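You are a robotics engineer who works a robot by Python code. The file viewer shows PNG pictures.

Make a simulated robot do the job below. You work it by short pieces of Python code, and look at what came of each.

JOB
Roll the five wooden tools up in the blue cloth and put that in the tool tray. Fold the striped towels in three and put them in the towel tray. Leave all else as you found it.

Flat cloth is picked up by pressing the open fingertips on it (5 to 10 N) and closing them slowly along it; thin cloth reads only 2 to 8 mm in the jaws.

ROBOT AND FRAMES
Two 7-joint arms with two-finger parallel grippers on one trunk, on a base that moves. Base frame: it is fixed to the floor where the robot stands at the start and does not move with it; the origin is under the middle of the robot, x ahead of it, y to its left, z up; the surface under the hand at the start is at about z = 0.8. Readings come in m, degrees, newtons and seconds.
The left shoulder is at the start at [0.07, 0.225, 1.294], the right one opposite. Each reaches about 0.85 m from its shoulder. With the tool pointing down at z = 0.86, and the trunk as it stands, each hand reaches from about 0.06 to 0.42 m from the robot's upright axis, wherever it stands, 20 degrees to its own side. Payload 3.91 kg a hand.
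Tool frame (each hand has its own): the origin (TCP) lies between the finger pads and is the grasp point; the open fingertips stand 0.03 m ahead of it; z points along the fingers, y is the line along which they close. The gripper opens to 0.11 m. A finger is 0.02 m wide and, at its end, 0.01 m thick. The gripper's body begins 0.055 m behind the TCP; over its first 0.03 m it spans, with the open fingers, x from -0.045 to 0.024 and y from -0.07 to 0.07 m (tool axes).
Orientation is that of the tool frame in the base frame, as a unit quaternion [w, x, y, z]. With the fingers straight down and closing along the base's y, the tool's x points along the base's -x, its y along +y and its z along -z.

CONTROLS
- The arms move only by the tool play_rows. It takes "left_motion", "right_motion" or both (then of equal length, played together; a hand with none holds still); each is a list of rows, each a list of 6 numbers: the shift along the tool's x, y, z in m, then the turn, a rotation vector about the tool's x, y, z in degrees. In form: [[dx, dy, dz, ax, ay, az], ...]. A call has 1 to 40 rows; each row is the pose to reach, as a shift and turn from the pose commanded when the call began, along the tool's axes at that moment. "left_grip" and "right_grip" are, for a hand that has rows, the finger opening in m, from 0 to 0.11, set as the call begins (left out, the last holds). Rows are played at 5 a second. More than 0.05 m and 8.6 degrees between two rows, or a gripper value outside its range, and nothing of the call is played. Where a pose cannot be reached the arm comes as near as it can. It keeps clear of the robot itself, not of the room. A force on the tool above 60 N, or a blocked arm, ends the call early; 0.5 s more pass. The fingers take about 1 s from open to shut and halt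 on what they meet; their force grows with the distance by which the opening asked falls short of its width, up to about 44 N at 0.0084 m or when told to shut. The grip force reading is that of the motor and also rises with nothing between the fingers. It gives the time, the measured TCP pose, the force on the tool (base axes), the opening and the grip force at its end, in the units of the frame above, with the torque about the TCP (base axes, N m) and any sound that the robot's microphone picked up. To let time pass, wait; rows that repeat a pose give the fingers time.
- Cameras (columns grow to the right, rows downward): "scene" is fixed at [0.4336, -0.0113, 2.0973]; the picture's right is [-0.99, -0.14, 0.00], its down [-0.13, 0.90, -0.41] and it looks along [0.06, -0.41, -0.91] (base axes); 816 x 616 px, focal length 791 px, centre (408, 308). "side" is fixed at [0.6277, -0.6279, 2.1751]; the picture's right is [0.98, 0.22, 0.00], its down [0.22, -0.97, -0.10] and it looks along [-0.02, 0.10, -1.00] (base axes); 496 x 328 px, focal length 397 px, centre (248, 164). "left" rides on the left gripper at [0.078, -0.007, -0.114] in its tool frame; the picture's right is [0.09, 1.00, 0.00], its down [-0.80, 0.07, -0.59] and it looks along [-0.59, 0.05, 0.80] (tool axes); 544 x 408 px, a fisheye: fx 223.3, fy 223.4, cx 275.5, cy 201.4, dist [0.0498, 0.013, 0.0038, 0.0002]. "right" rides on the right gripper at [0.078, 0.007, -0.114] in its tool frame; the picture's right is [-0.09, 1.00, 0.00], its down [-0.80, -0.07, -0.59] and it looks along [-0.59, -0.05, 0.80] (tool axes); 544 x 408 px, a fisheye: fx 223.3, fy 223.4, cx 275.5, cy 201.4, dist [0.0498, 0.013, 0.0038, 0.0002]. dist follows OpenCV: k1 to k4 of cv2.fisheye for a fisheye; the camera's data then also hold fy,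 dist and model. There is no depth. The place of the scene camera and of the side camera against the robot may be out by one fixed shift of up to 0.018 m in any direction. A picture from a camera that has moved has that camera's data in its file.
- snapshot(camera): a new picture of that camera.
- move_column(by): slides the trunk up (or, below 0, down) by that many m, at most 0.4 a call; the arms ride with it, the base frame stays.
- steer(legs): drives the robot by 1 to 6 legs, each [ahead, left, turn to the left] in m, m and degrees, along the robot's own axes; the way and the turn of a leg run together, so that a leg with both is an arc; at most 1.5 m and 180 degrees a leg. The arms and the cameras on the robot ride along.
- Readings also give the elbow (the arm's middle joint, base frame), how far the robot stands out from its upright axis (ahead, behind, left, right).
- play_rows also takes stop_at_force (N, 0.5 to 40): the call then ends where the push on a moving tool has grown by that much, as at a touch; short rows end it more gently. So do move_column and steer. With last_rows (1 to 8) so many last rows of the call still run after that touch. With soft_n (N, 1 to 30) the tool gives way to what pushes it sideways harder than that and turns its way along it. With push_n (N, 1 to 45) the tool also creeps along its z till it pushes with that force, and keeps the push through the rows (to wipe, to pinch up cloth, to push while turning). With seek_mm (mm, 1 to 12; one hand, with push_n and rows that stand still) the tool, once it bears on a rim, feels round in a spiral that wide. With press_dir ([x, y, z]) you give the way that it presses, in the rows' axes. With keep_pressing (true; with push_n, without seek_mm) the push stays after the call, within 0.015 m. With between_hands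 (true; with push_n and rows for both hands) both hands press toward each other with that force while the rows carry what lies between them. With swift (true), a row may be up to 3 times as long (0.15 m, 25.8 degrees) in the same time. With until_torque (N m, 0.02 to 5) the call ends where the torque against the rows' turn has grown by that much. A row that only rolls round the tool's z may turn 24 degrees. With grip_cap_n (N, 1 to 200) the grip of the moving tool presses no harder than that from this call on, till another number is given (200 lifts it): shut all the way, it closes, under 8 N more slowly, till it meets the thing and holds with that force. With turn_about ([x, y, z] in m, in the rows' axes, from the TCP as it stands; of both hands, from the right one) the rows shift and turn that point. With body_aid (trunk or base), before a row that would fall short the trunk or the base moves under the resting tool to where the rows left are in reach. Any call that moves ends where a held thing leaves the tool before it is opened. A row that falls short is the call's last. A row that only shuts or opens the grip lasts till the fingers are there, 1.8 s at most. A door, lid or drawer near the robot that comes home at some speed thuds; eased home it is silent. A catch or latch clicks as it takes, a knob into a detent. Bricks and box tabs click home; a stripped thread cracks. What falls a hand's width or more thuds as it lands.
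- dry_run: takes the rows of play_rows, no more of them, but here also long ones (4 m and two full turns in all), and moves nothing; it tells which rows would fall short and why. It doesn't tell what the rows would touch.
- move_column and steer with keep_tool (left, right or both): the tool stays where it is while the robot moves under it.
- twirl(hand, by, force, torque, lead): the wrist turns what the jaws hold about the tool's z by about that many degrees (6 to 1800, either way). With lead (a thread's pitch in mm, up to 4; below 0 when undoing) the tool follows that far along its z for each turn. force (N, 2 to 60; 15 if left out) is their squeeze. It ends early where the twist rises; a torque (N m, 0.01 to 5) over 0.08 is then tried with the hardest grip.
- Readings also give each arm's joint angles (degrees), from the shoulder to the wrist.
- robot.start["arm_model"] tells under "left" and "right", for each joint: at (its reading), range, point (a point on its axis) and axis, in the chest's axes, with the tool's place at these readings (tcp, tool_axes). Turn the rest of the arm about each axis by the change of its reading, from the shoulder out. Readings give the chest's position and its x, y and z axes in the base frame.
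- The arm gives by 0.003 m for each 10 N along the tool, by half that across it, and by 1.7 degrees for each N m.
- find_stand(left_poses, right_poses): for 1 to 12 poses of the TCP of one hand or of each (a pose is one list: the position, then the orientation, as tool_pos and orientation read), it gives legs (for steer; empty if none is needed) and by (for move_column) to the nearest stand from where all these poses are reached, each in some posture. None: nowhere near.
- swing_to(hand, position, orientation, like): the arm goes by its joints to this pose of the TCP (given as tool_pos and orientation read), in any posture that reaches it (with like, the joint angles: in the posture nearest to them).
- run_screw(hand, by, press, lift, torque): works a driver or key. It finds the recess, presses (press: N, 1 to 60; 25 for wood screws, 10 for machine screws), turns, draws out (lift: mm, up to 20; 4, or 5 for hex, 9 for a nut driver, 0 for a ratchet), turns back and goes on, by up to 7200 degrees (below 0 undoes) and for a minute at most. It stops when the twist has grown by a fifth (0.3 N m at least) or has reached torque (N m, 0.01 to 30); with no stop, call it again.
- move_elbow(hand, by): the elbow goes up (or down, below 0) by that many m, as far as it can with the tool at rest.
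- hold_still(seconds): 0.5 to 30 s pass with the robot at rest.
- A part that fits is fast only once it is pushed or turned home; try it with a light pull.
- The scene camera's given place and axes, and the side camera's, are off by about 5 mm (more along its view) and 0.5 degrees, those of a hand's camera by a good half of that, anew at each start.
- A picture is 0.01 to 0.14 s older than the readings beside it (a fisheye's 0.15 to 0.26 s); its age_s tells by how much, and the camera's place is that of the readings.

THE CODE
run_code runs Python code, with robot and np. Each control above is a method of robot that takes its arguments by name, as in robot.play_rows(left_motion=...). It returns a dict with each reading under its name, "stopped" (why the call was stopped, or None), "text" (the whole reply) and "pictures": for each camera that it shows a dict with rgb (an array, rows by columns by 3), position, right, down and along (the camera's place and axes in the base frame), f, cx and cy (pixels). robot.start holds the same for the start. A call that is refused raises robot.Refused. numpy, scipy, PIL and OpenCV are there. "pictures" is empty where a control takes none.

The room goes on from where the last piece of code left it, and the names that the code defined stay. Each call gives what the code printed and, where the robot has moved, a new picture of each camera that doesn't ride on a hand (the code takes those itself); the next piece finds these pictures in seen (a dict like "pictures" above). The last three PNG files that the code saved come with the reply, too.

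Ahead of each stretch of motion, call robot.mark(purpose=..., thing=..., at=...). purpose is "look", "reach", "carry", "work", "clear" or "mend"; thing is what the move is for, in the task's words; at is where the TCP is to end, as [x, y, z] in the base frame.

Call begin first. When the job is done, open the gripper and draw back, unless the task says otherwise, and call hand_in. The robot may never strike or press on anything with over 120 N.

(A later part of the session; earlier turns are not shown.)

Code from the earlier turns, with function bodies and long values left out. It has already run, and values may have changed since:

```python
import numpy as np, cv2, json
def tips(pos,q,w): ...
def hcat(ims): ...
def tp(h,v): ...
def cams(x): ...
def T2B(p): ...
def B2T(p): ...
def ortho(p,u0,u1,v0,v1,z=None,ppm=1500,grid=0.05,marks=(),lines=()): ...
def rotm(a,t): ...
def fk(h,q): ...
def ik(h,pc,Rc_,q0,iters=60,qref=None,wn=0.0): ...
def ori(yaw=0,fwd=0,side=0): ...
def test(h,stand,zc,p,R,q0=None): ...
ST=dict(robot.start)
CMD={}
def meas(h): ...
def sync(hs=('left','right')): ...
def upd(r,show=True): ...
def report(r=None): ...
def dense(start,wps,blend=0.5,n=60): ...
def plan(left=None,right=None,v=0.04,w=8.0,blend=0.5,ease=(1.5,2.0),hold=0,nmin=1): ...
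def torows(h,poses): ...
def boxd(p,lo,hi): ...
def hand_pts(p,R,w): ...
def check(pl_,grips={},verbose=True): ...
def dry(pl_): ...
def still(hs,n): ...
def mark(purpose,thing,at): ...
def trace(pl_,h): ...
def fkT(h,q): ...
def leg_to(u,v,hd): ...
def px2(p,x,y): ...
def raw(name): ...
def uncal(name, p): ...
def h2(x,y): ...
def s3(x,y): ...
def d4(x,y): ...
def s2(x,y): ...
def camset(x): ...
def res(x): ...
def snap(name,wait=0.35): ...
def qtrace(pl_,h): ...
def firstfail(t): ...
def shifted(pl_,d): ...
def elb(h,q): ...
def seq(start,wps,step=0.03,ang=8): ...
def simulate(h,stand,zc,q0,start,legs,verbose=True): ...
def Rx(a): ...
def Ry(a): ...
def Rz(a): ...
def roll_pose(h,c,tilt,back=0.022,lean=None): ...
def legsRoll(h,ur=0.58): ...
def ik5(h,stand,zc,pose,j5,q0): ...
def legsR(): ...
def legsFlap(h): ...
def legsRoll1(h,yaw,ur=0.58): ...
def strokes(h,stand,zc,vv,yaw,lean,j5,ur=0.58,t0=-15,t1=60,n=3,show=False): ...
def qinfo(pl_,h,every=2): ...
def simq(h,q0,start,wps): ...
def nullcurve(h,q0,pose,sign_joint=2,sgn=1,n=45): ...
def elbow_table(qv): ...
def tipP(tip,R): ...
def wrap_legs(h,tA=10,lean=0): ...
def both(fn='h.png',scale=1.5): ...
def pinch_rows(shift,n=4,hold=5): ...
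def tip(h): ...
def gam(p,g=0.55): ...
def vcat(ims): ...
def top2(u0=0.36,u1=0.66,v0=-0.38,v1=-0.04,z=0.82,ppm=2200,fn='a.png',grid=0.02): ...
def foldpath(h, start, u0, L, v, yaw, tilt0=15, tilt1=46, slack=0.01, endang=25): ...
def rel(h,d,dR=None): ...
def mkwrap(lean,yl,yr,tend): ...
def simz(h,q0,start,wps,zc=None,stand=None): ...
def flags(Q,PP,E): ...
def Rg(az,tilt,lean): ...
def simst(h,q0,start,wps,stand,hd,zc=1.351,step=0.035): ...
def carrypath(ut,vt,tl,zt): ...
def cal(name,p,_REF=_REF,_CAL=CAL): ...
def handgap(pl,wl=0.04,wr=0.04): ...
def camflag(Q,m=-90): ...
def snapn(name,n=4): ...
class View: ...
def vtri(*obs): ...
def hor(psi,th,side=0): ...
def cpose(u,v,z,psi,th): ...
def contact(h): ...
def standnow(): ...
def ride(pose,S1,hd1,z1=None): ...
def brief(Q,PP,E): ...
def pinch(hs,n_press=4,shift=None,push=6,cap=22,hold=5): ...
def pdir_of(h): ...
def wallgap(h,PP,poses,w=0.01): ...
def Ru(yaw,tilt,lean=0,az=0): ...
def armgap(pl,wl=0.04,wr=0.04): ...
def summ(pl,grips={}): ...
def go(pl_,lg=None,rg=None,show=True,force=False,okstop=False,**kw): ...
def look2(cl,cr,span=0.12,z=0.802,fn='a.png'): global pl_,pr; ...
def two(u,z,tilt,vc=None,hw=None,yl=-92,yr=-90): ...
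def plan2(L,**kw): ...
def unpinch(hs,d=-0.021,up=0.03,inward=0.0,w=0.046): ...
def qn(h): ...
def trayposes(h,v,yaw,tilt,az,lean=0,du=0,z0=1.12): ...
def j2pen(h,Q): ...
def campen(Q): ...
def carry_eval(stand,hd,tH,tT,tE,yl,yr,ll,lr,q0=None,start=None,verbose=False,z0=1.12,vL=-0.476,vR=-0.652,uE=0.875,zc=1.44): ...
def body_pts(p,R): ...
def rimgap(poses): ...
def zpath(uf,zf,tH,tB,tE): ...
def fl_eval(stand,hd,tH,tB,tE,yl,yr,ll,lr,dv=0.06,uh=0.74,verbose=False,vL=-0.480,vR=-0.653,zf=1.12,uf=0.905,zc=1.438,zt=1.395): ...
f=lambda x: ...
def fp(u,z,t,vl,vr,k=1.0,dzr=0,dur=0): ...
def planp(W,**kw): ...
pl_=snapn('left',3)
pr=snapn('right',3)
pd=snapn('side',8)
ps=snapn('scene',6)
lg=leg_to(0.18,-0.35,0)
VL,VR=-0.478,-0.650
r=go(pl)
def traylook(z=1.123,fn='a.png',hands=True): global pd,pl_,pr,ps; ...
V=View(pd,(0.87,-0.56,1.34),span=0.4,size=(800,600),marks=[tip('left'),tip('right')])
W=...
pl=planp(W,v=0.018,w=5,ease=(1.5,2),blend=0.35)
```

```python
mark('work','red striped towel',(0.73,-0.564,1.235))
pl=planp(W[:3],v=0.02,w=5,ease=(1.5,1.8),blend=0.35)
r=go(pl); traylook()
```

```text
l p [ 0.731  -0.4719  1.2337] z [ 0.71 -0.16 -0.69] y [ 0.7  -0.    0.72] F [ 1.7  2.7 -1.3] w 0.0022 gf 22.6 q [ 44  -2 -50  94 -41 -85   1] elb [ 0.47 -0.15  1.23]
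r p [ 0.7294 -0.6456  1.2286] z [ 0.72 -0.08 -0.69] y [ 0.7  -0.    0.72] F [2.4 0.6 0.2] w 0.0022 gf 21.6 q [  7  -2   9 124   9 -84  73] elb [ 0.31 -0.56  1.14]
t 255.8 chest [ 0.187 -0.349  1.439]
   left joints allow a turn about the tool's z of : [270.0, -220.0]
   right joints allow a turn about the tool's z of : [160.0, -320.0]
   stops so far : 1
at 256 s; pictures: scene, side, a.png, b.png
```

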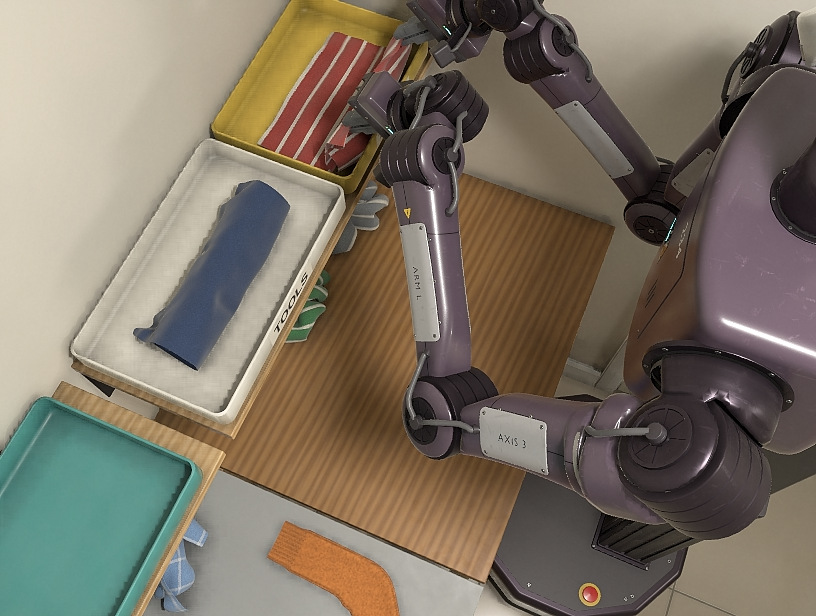

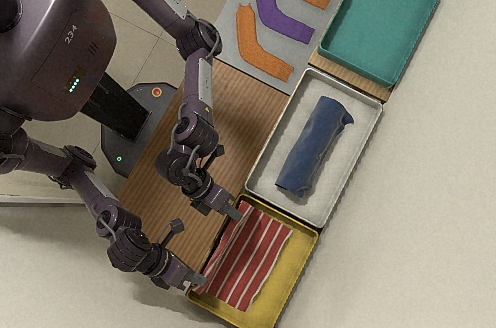

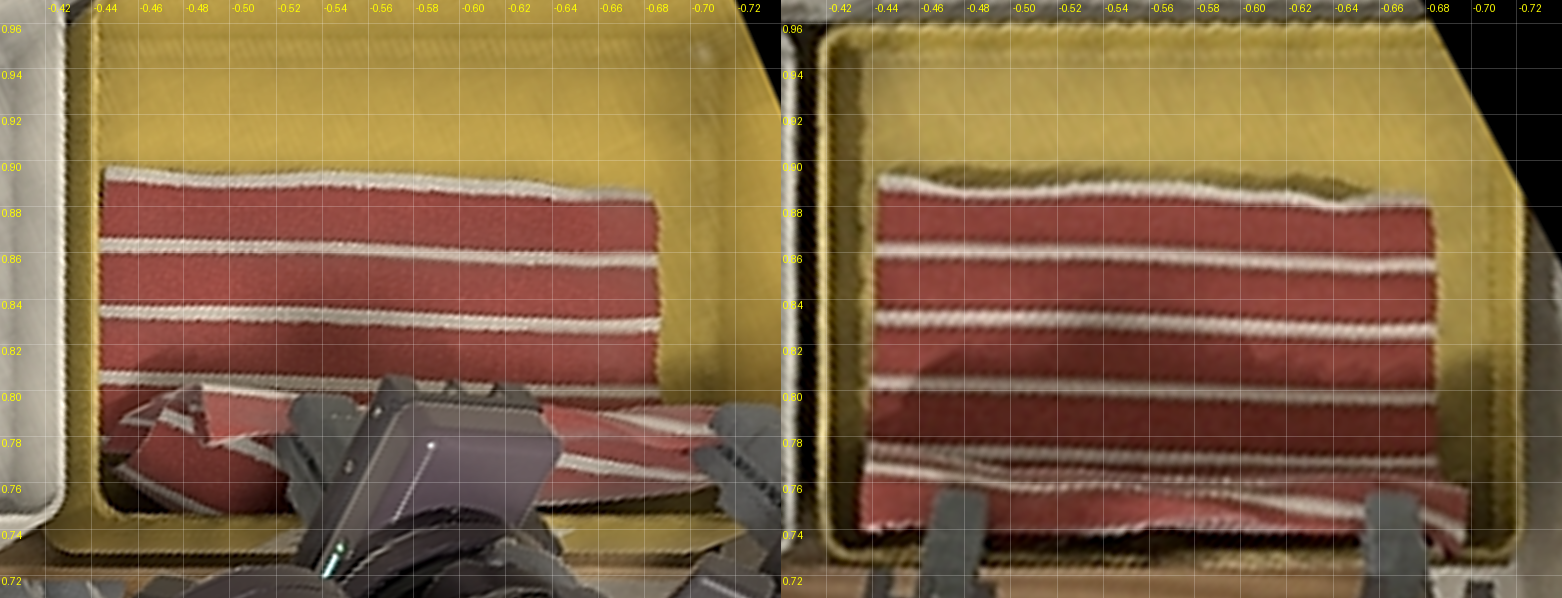

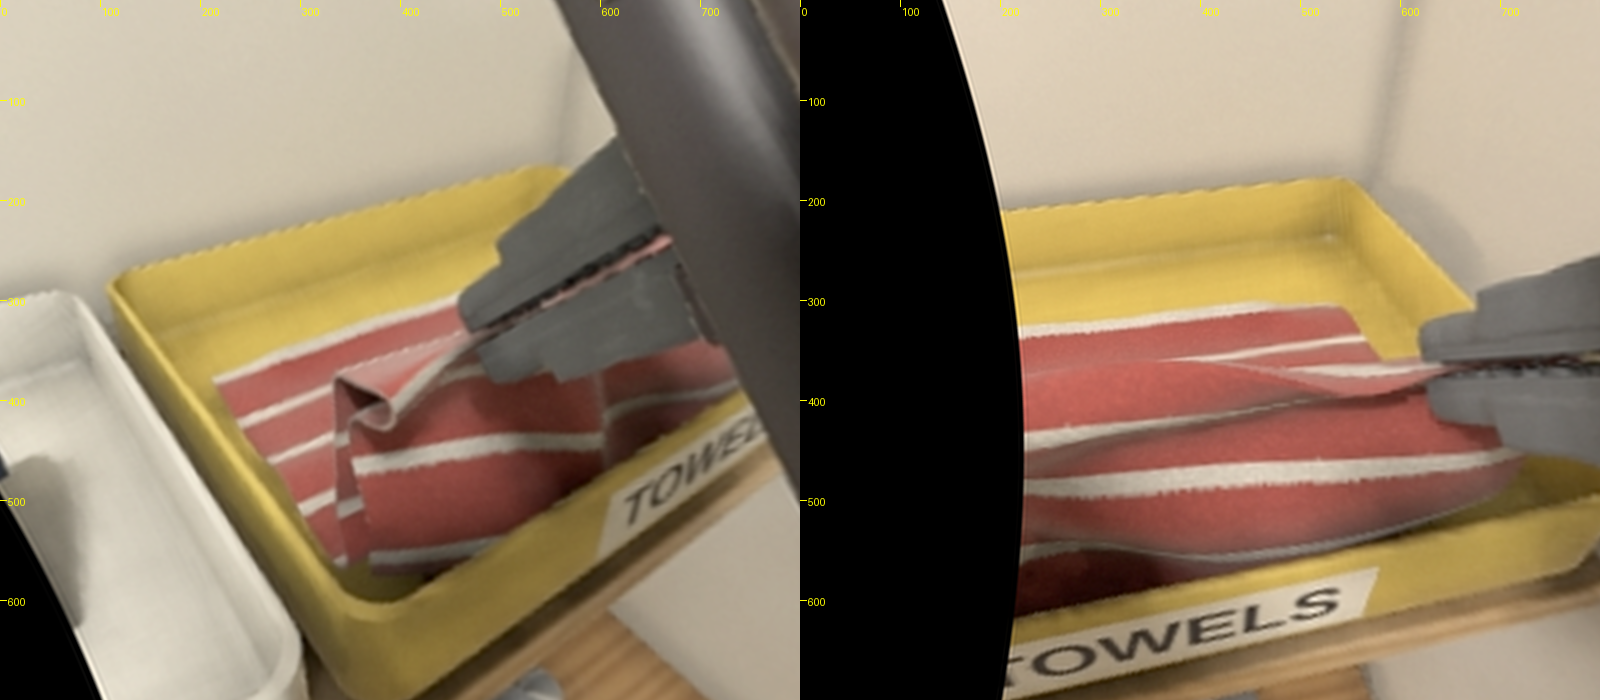

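```python
W=[fp(0.764,1.238,45,VL,VR,0.75,-0.001,-0.003),fp(0.792,1.222,44,VL,VR,0.7,-0.002,-0.005),fp(0.830,1.192,41,VL,VR,0.6,-0.003,-0.008),fp(0.856,1.163,38,VL,VR,0.6,-0.002,-0.012)]
pl=planp(W,v=0.017,w=5,ease=(1.5,2),blend=0.4)
mark('work','red striped towel',(0.832,-0.564,1.186))
r=go(pl); traylook()
```

```text
l p [ 0.8374 -0.4738  1.1869] z [ 0.61 -0.13 -0.78] y [0.79 0.01 0.62] F [-1.8  2.6 -1.8] w 0.0022 gf 22.5 q [ 55  -8 -47  62 -36 -70  -7] elb [ 0.5  -0.18  1.28]
r p [ 0.8243 -0.6462  1.1855] z [ 0.61 -0.06 -0.79] y [ 0.79 -0.    0.62] F [0.1 2.7 0. ] w 0.0022 gf 22.2 q [ 23   0   7  98  10 -82  74] elb [ 0.39 -0.58  1.17]
t 258.2 chest [ 0.188 -0.349  1.439]
   left joints allow a turn about the tool's z of : [260.0, -90.0]
   right joints allow a turn about the tool's z of : [130.0, -360.0]
   stops so far : 1
at 258 s; pictures: scene, side, a.png, b.png
```

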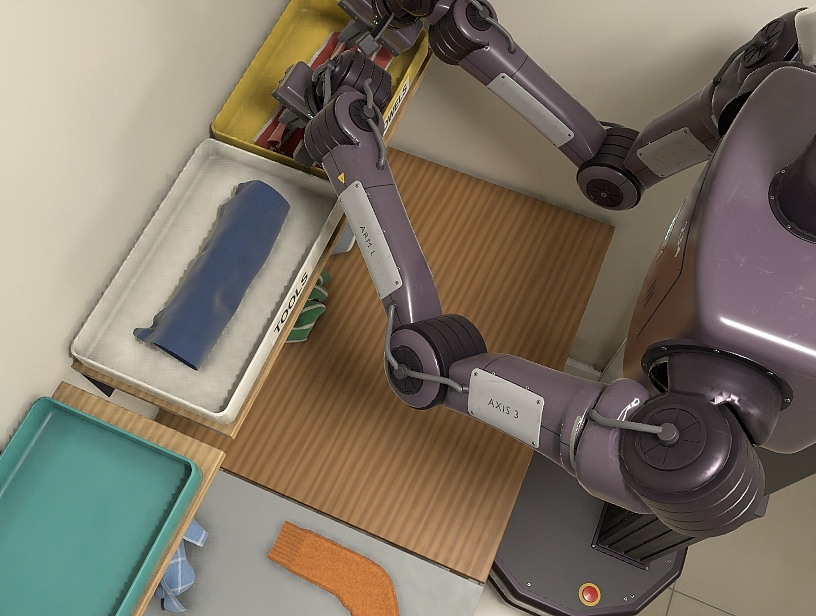

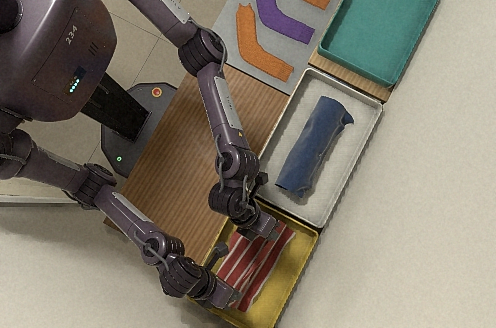

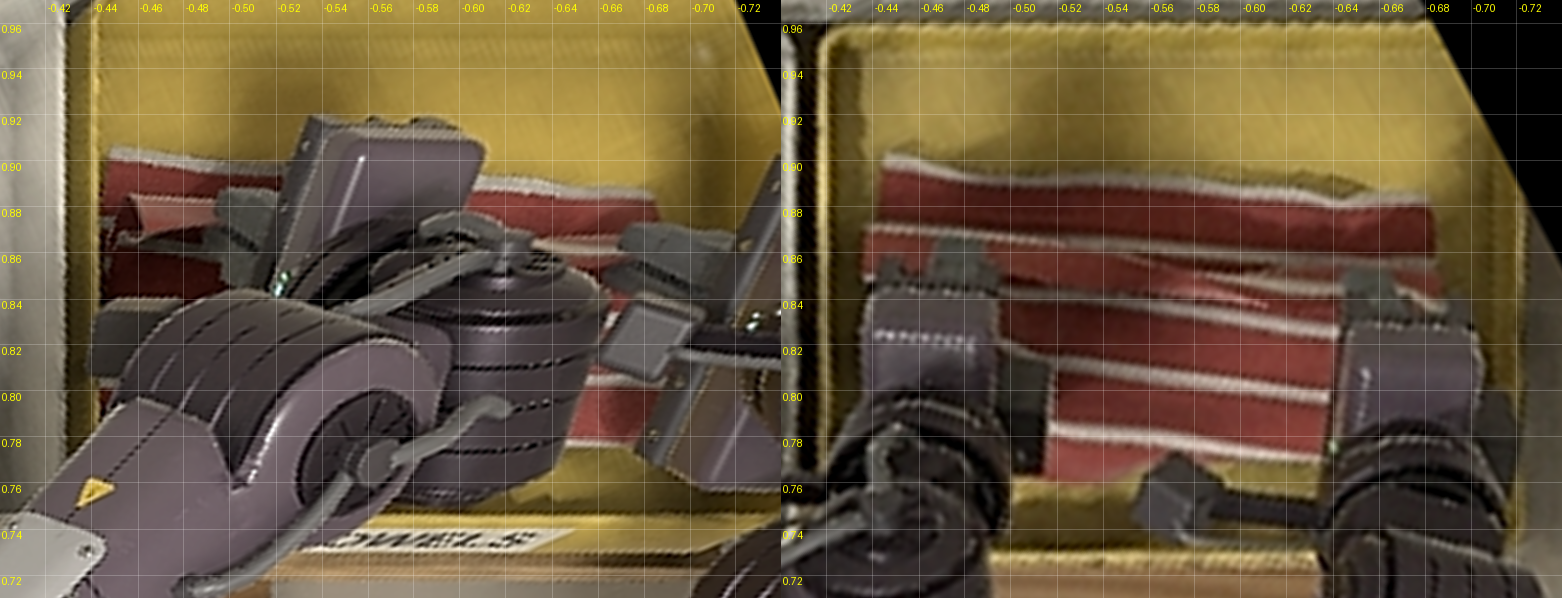

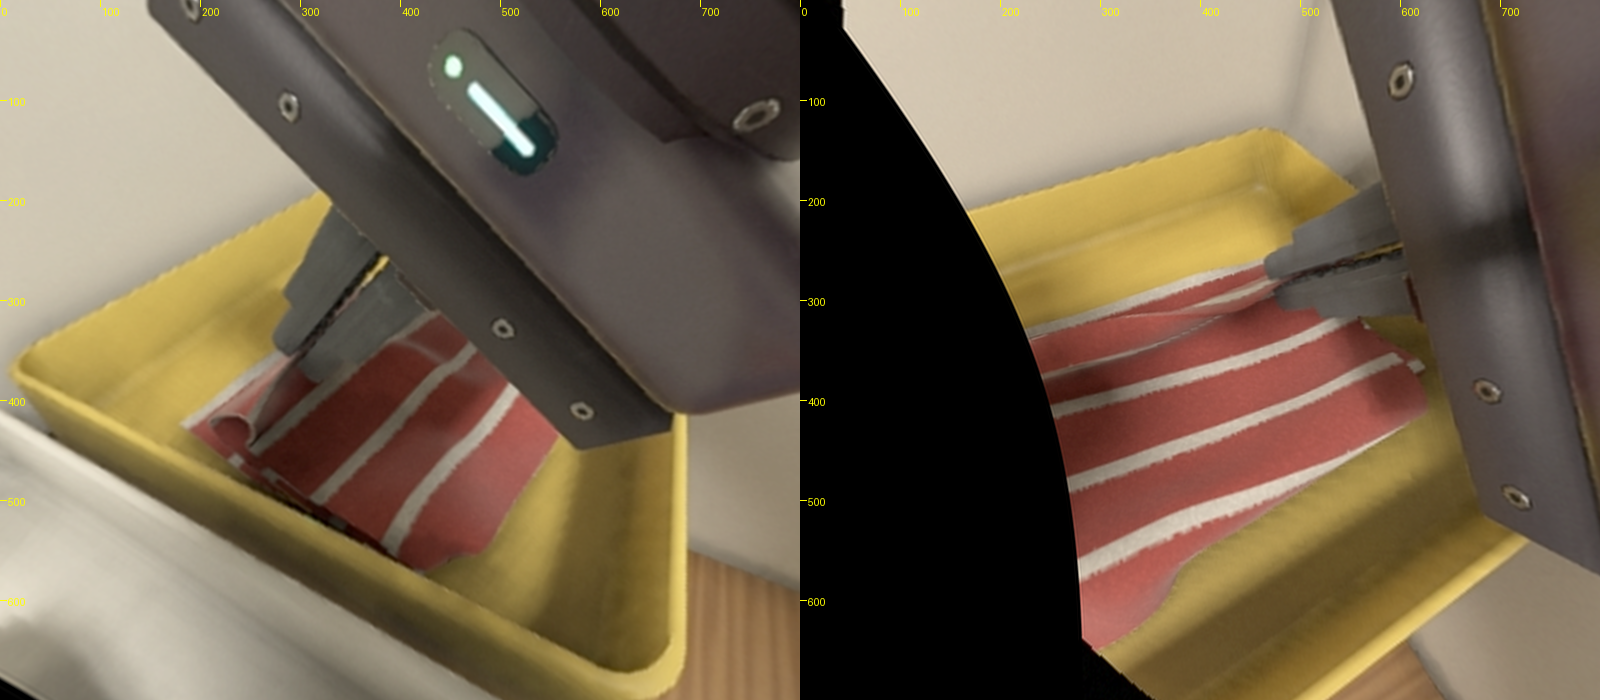

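```python
pl_=snapn('left',5); pr=snapn('right',5)
V1=View(pl_,(0.835,-0.445,1.135),span=0.17,size=(1000,800),up=(0,0,1),g=0.65); V1.im.save('a.png')
V2=View(pr,(0.80,-0.66,1.13),span=0.15,size=(1000,800),up=(0,0,1),g=0.8); V2.im.save('b.png')
hcat([ortho(gam(p,0.75),0.73,0.93,-0.72,-0.42,z=1.126,ppm=2600,grid=0.02) for p in(pl_,pr)]).save('c.png')
```

```text
at 258 s; pictures: a.png, b.png, c.png
```

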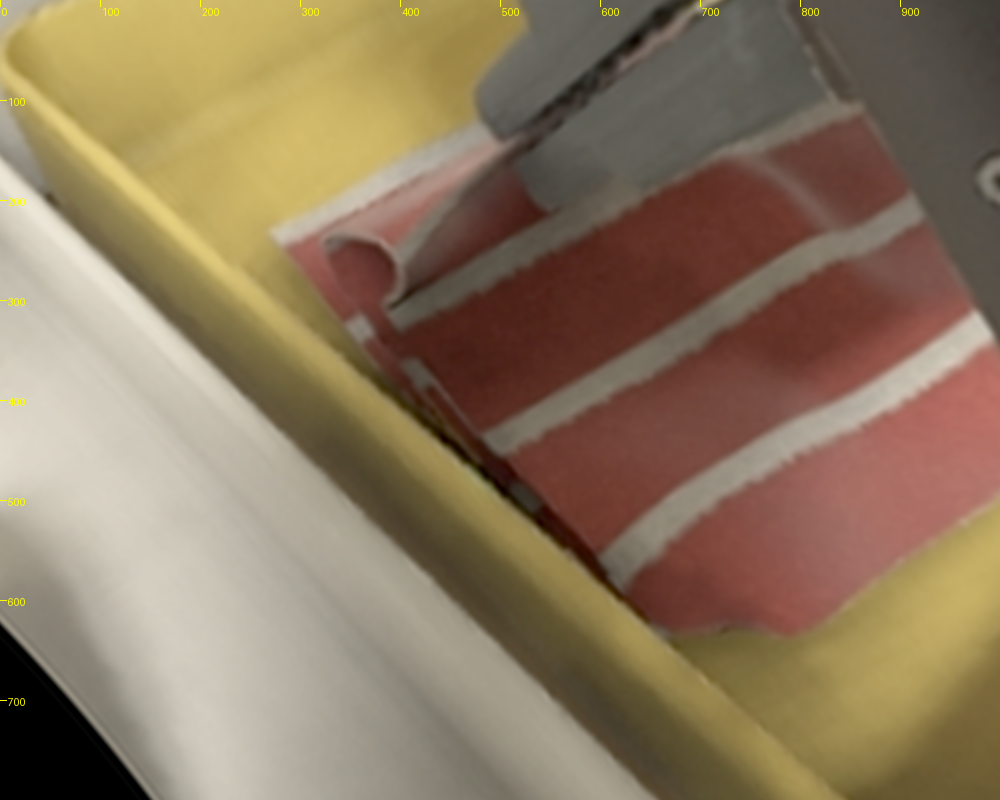

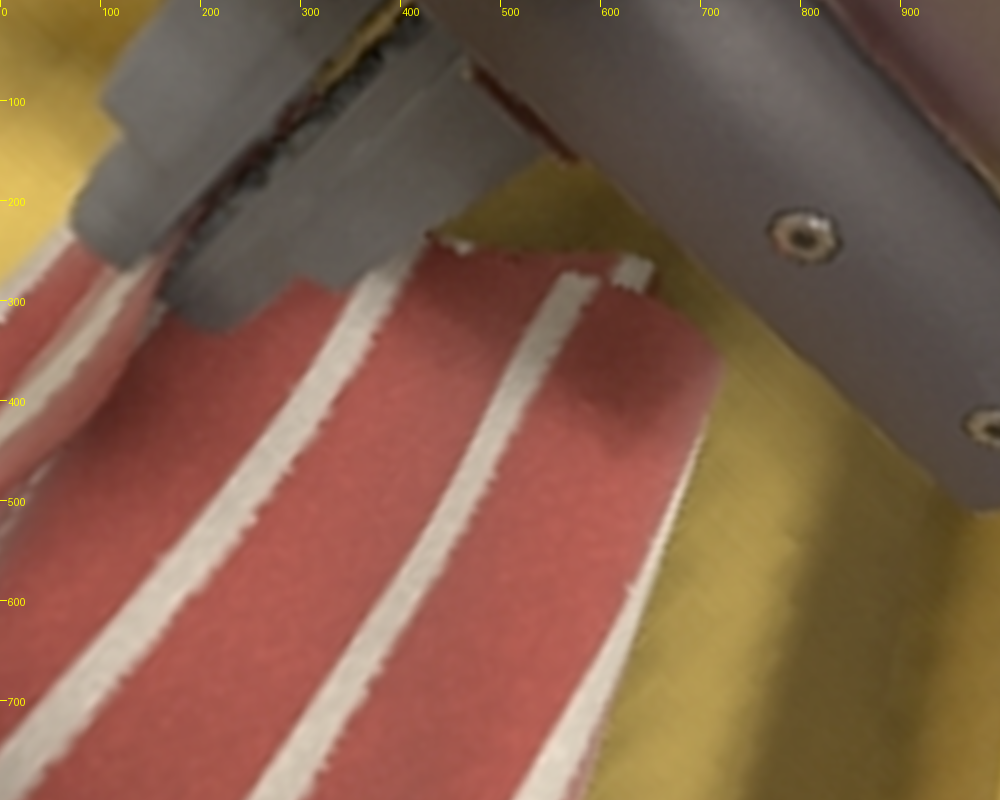

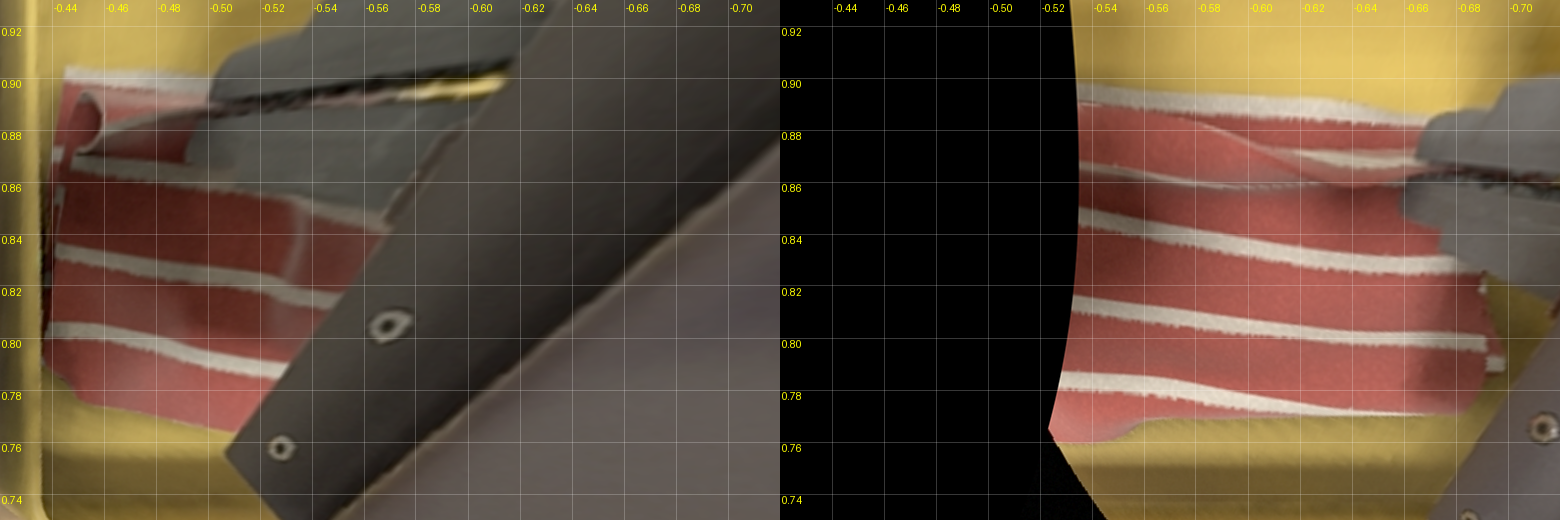

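```python
W=[fp(0.832,1.205,42,VL,VR,0.6,0,-0.012),fp(0.803,1.256,46,VL,VR,0.6,0,-0.012)]
pl=planp(W,v=0.025,w=5,ease=(1.5,2),blend=0.5)
mark('mend','red striped towel',(0.776,-0.564,1.277))
r=go(pl,show=False); traylook()
```

```text
at 261 s; pictures: scene, side, a.png, b.png
```

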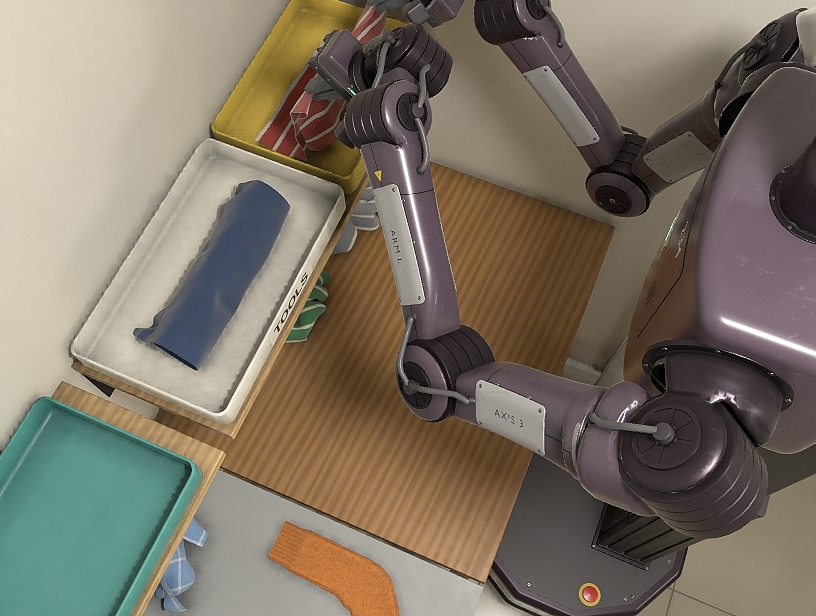

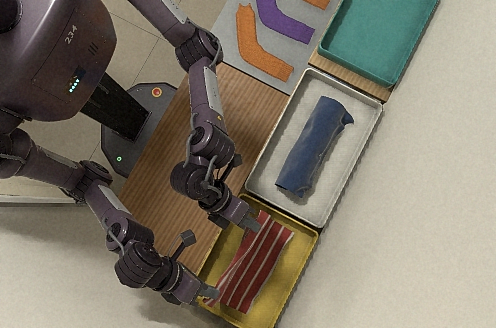

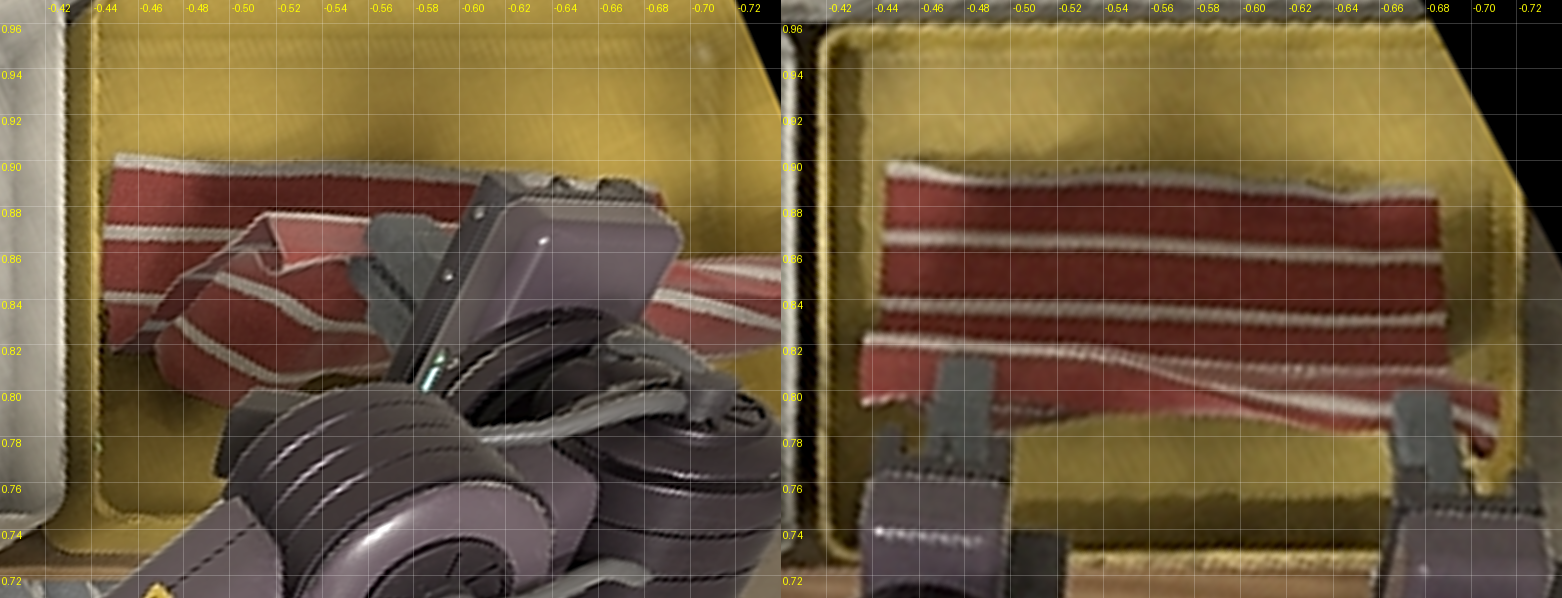

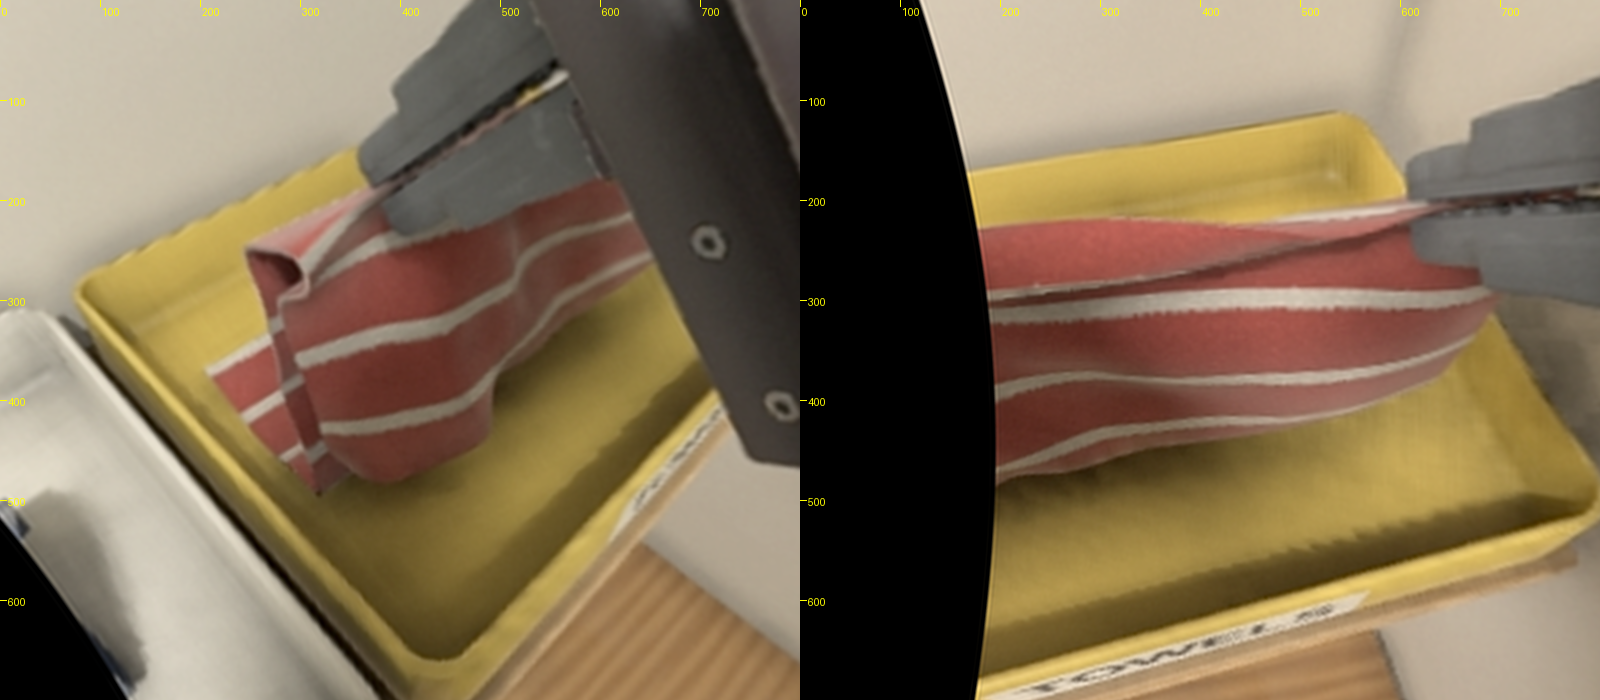

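```python
pl_=snapn('left',5); pr=snapn('right',5); ps=snapn('scene',5)
V1=View(pl_,(0.80,-0.47,1.17),span=0.17,size=(800,800),up=(0,0,1),g=0.7); V3=View(ps,(0.80,-0.47,1.17),span=0.17,size=(800,800),up=(0,0,1),g=0.7)
hcat([V1.im,V3.im]).save('a.png')
V2=View(pr,(0.79,-0.62,1.16),span=0.2,size=(1100,700),up=(0,0,1),g=0.8); V2.im.save('b.png')
for p in (pl_,pr): print(B2T(np.array(p['position'])).round(3))
```

```text
[ 0.703 -0.38   1.345]
[ 0.696 -0.566  1.356]
at 261 s; pictures: a.png, b.png
```

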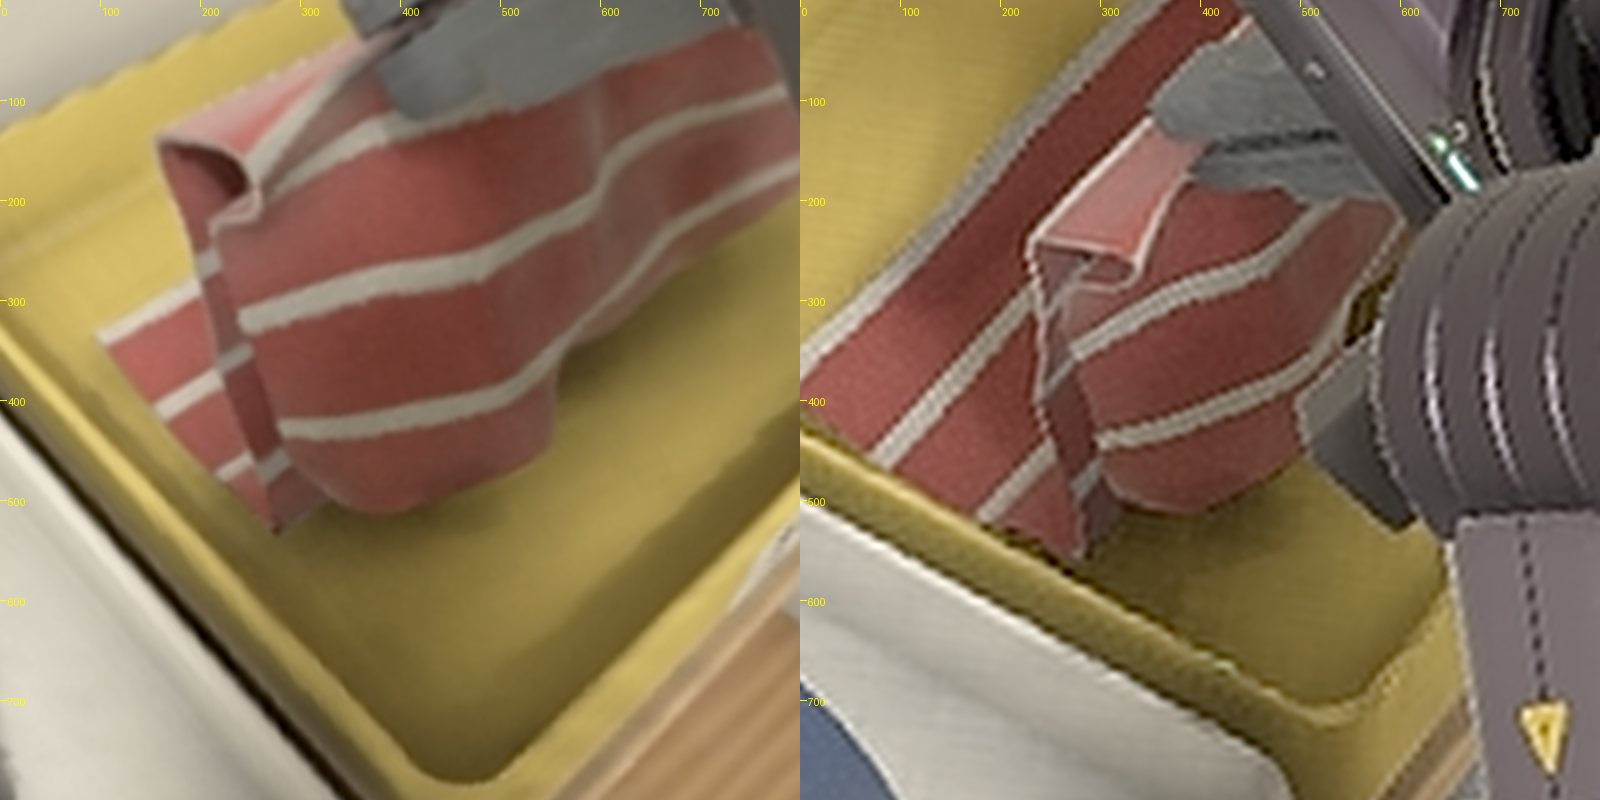

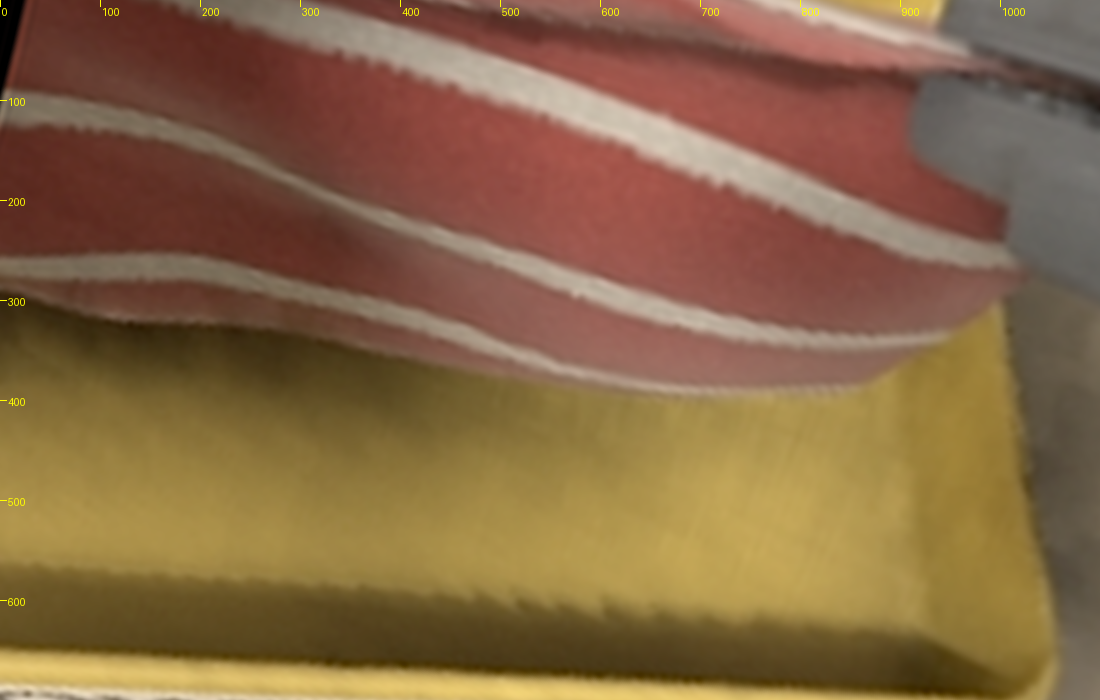

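```python
W=[fp(0.786,1.238,45,VL,VR,0.6,0,-0.010),fp(0.784,1.214,43,VL,VR,0.6,-0.002,-0.010),fp(0.806,1.190,40,VL,VR,0.6,-0.002,-0.011),fp(0.832,1.167,36,VL,VR,0.6,-0.002,-0.012),fp(0.854,1.147,32,VL,VR,0.6,-0.001,-0.013)]
pl=planp(W,v=0.015,w=5,ease=(1.5,2),blend=0.5)
summ(pl,{'left':0.003,'right':0.003}); print(rimgap(pl['left']),rimgap(pl['right']))
mark('work','red striped towel',(0.833,-0.564,1.172))
r=go(pl); traylook()
hcat([ortho(gam(p,0.75),0.73,0.93,-0.72,-0.42,z=1.126,ppm=2600,grid=0.02) for p in(pl_,pr)]).save('c.png')
```

```text
check left 12 rows {'shelf': 0.0, 'wall': 0.218, 'back': 0.088, 'body_z': 0.378, 'tip_z': 0.34, 'err': 0.0} q_end [ 56. -13. -41.  53. -39. -70. -10.]
 check right 12 rows {'shelf': 0.0, 'wall': 0.04, 'back': 0.102, 'body_z': 0.294, 'tip_z': 0.339, 'err': 0.0} q_end [ 26.   2.   6.  92.  11. -86.  74.]
     left minJ2 -13 (J1 56) minJ6 -86 |J5| 42 |J3| 46 J4 53-84 J7 -10..-2 elbv -0.199 
     right minJ2 -1 (J1 15) minJ6 -90 |J5| 11 |J3| 9 J4 92-118 J7 71..74 elbv -0.585 
     gap (np.float64(0.031), 9)
0.021713721719422742 0.01950967453349506
l p [ 0.8382 -0.4734  1.1731] z [ 0.53 -0.12 -0.84] y [0.85 0.   0.53] F [-2.1  3.8 -1.7] w 0.0022 gf 22.6 q [ 56 -12 -41  55 -41 -71  -7] elb [ 0.5  -0.2   1.29]
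r p [ 0.8238 -0.6468  1.1725] z [ 0.53 -0.06 -0.84] y [0.85 0.   0.53] F [0.4 1.3 2.2] w 0.0022 gf 21.4 q [ 26   2   5  94  12 -87  73] elb [ 0.4  -0.59  1.18]
t 263.7 chest [ 0.188 -0.349  1.438]
   left joints allow a turn about the tool's z of : [250.0, -60.0]
   right joints allow a turn about the tool's z of : [170.0, -360.0]
   stops so far : 1
at 264 s; pictures: scene, side, a.png, b.png, c.png
```

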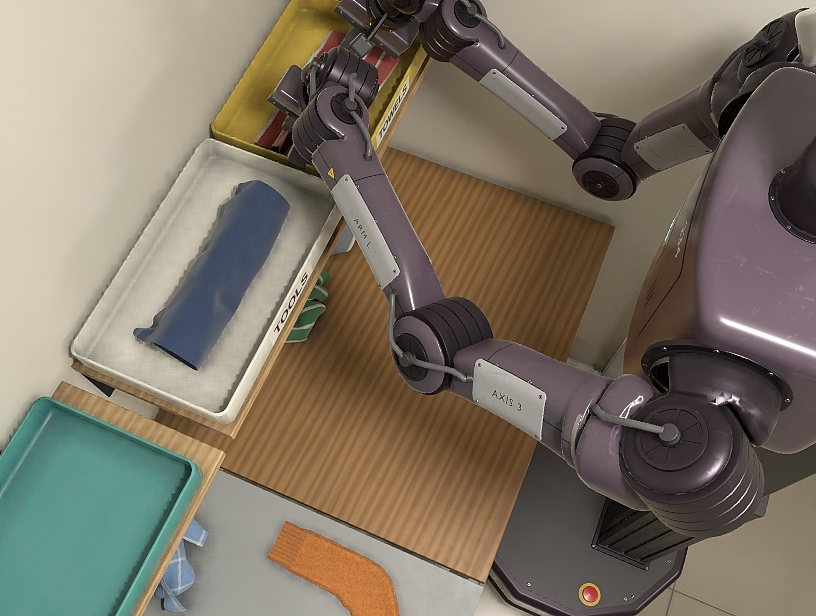

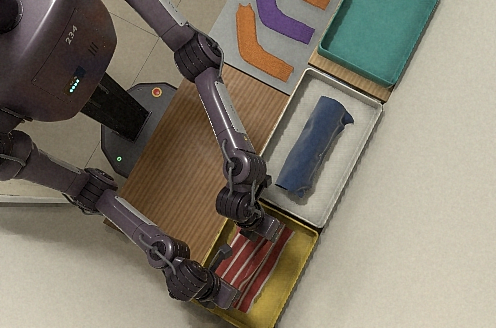

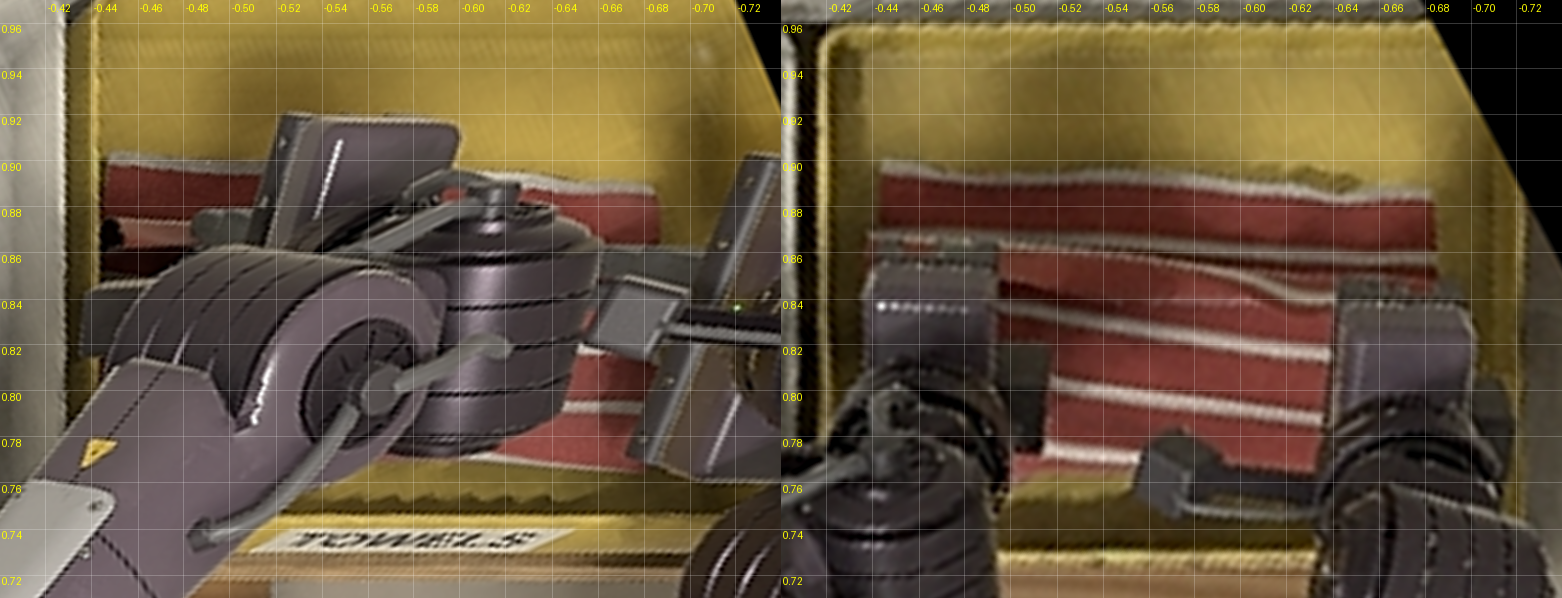

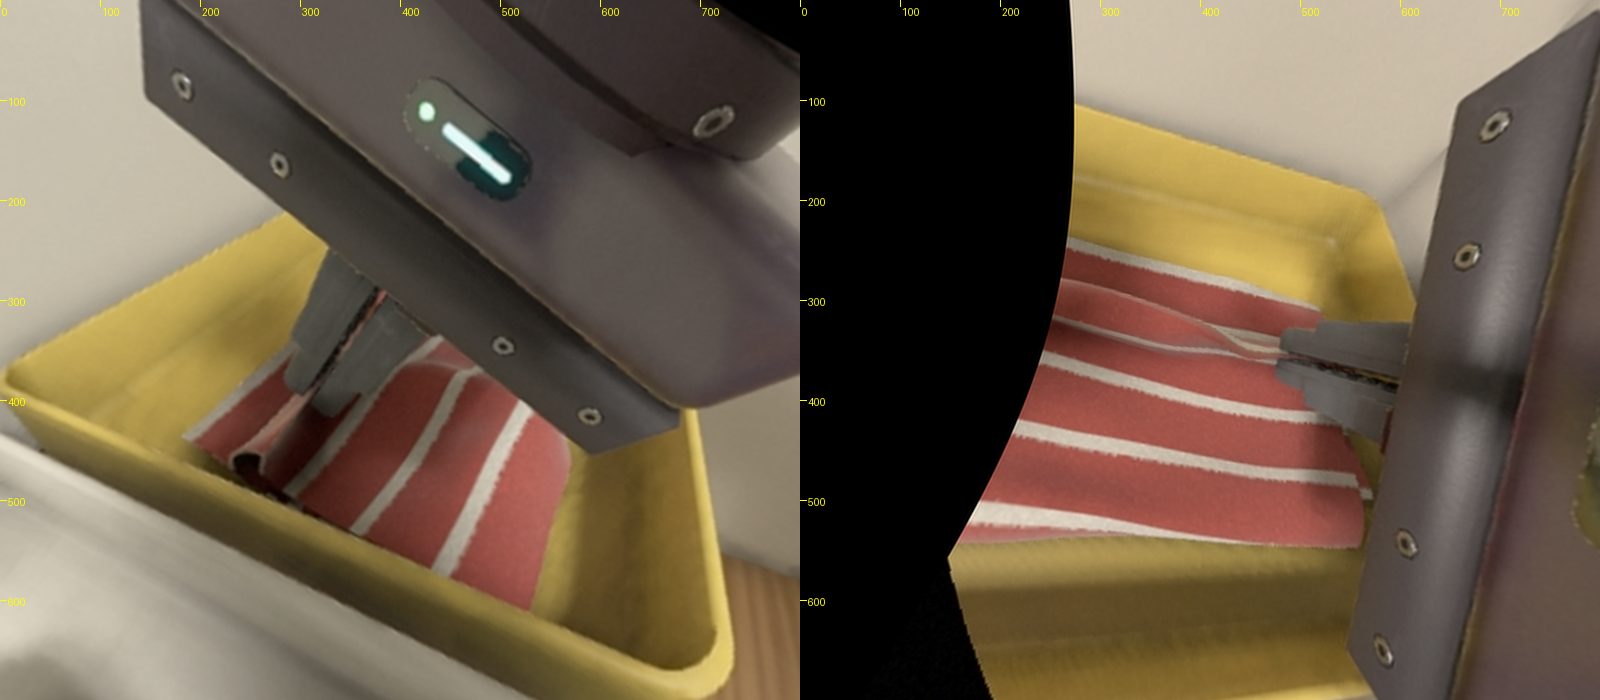

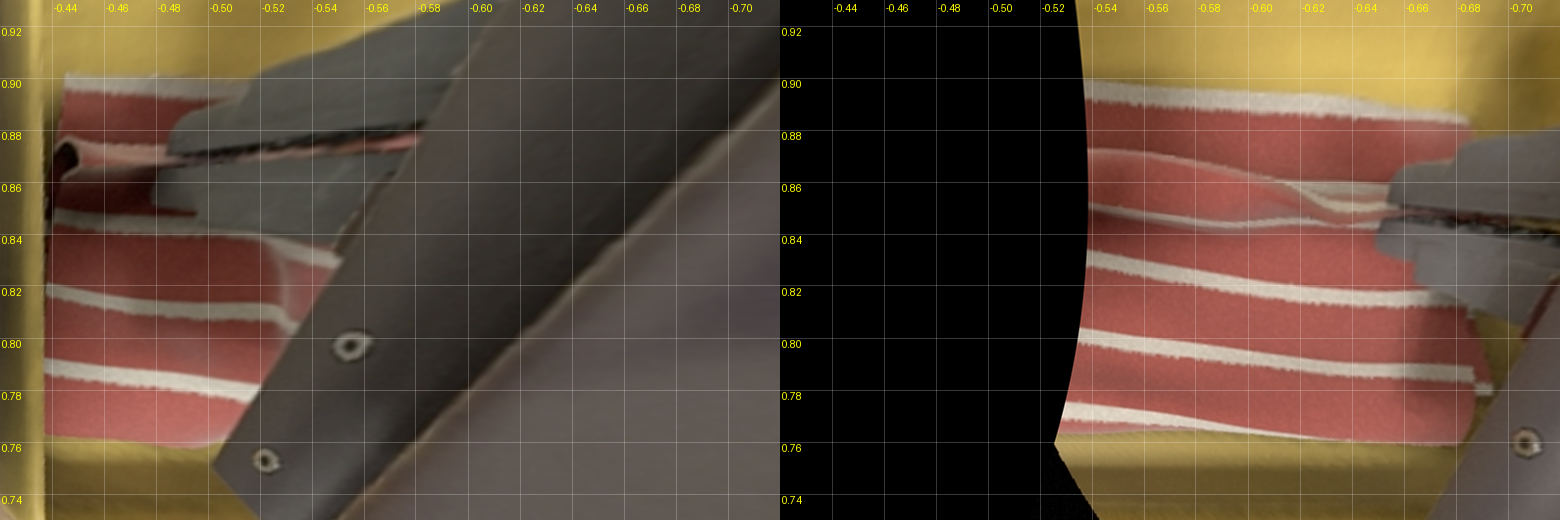

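```python
mark('clear','red striped towel',(0.845,-0.564,1.175))
W=[fp(0.868,1.150,32,VL,VR,0.6,-0.001,-0.013)]
pl={h:[CMD[h]]*2 for h in('left','right')}
p2=planp(W,v=0.005,ease=(0.5,0.5))
pl={h:pl[h]+p2[h] for h in pl}; print(len(pl['left']))
r=go(pl,lg=0.032,rg=0.032); traylook()
hcat([ortho(gam(p,0.75),0.73,0.93,-0.72,-0.42,z=1.126,ppm=2600,grid=0.02) for p in(pl_,pr)]).save('c.png')
```

```text
5
l p [ 0.8516 -0.474   1.1759] z [ 0.53 -0.12 -0.84] y [0.85 0.   0.53] F [-0.6  2.4 -0.6] w 0.0323 gf 0.1 q [ 59 -13 -41  50 -40 -69  -9] elb [ 0.51 -0.2   1.3 ]
r p [ 0.8378 -0.6469  1.1754] z [ 0.52 -0.06 -0.85] y [0.85 0.   0.53] F [ 0.3  2.7 -2.1] w 0.0323 gf 0.0 q [ 28   3   5  90  12 -87  74] elb [ 0.41 -0.59  1.18]
t 265.8 chest [ 0.188 -0.349  1.438]
   left joints allow a turn about the tool's z of : [250.0, -60.0]
   right joints allow a turn about the tool's z of : [170.0, -360.0]
   stops so far : 1
at 266 s; pictures: scene, side, a.png, b.png, c.png
```

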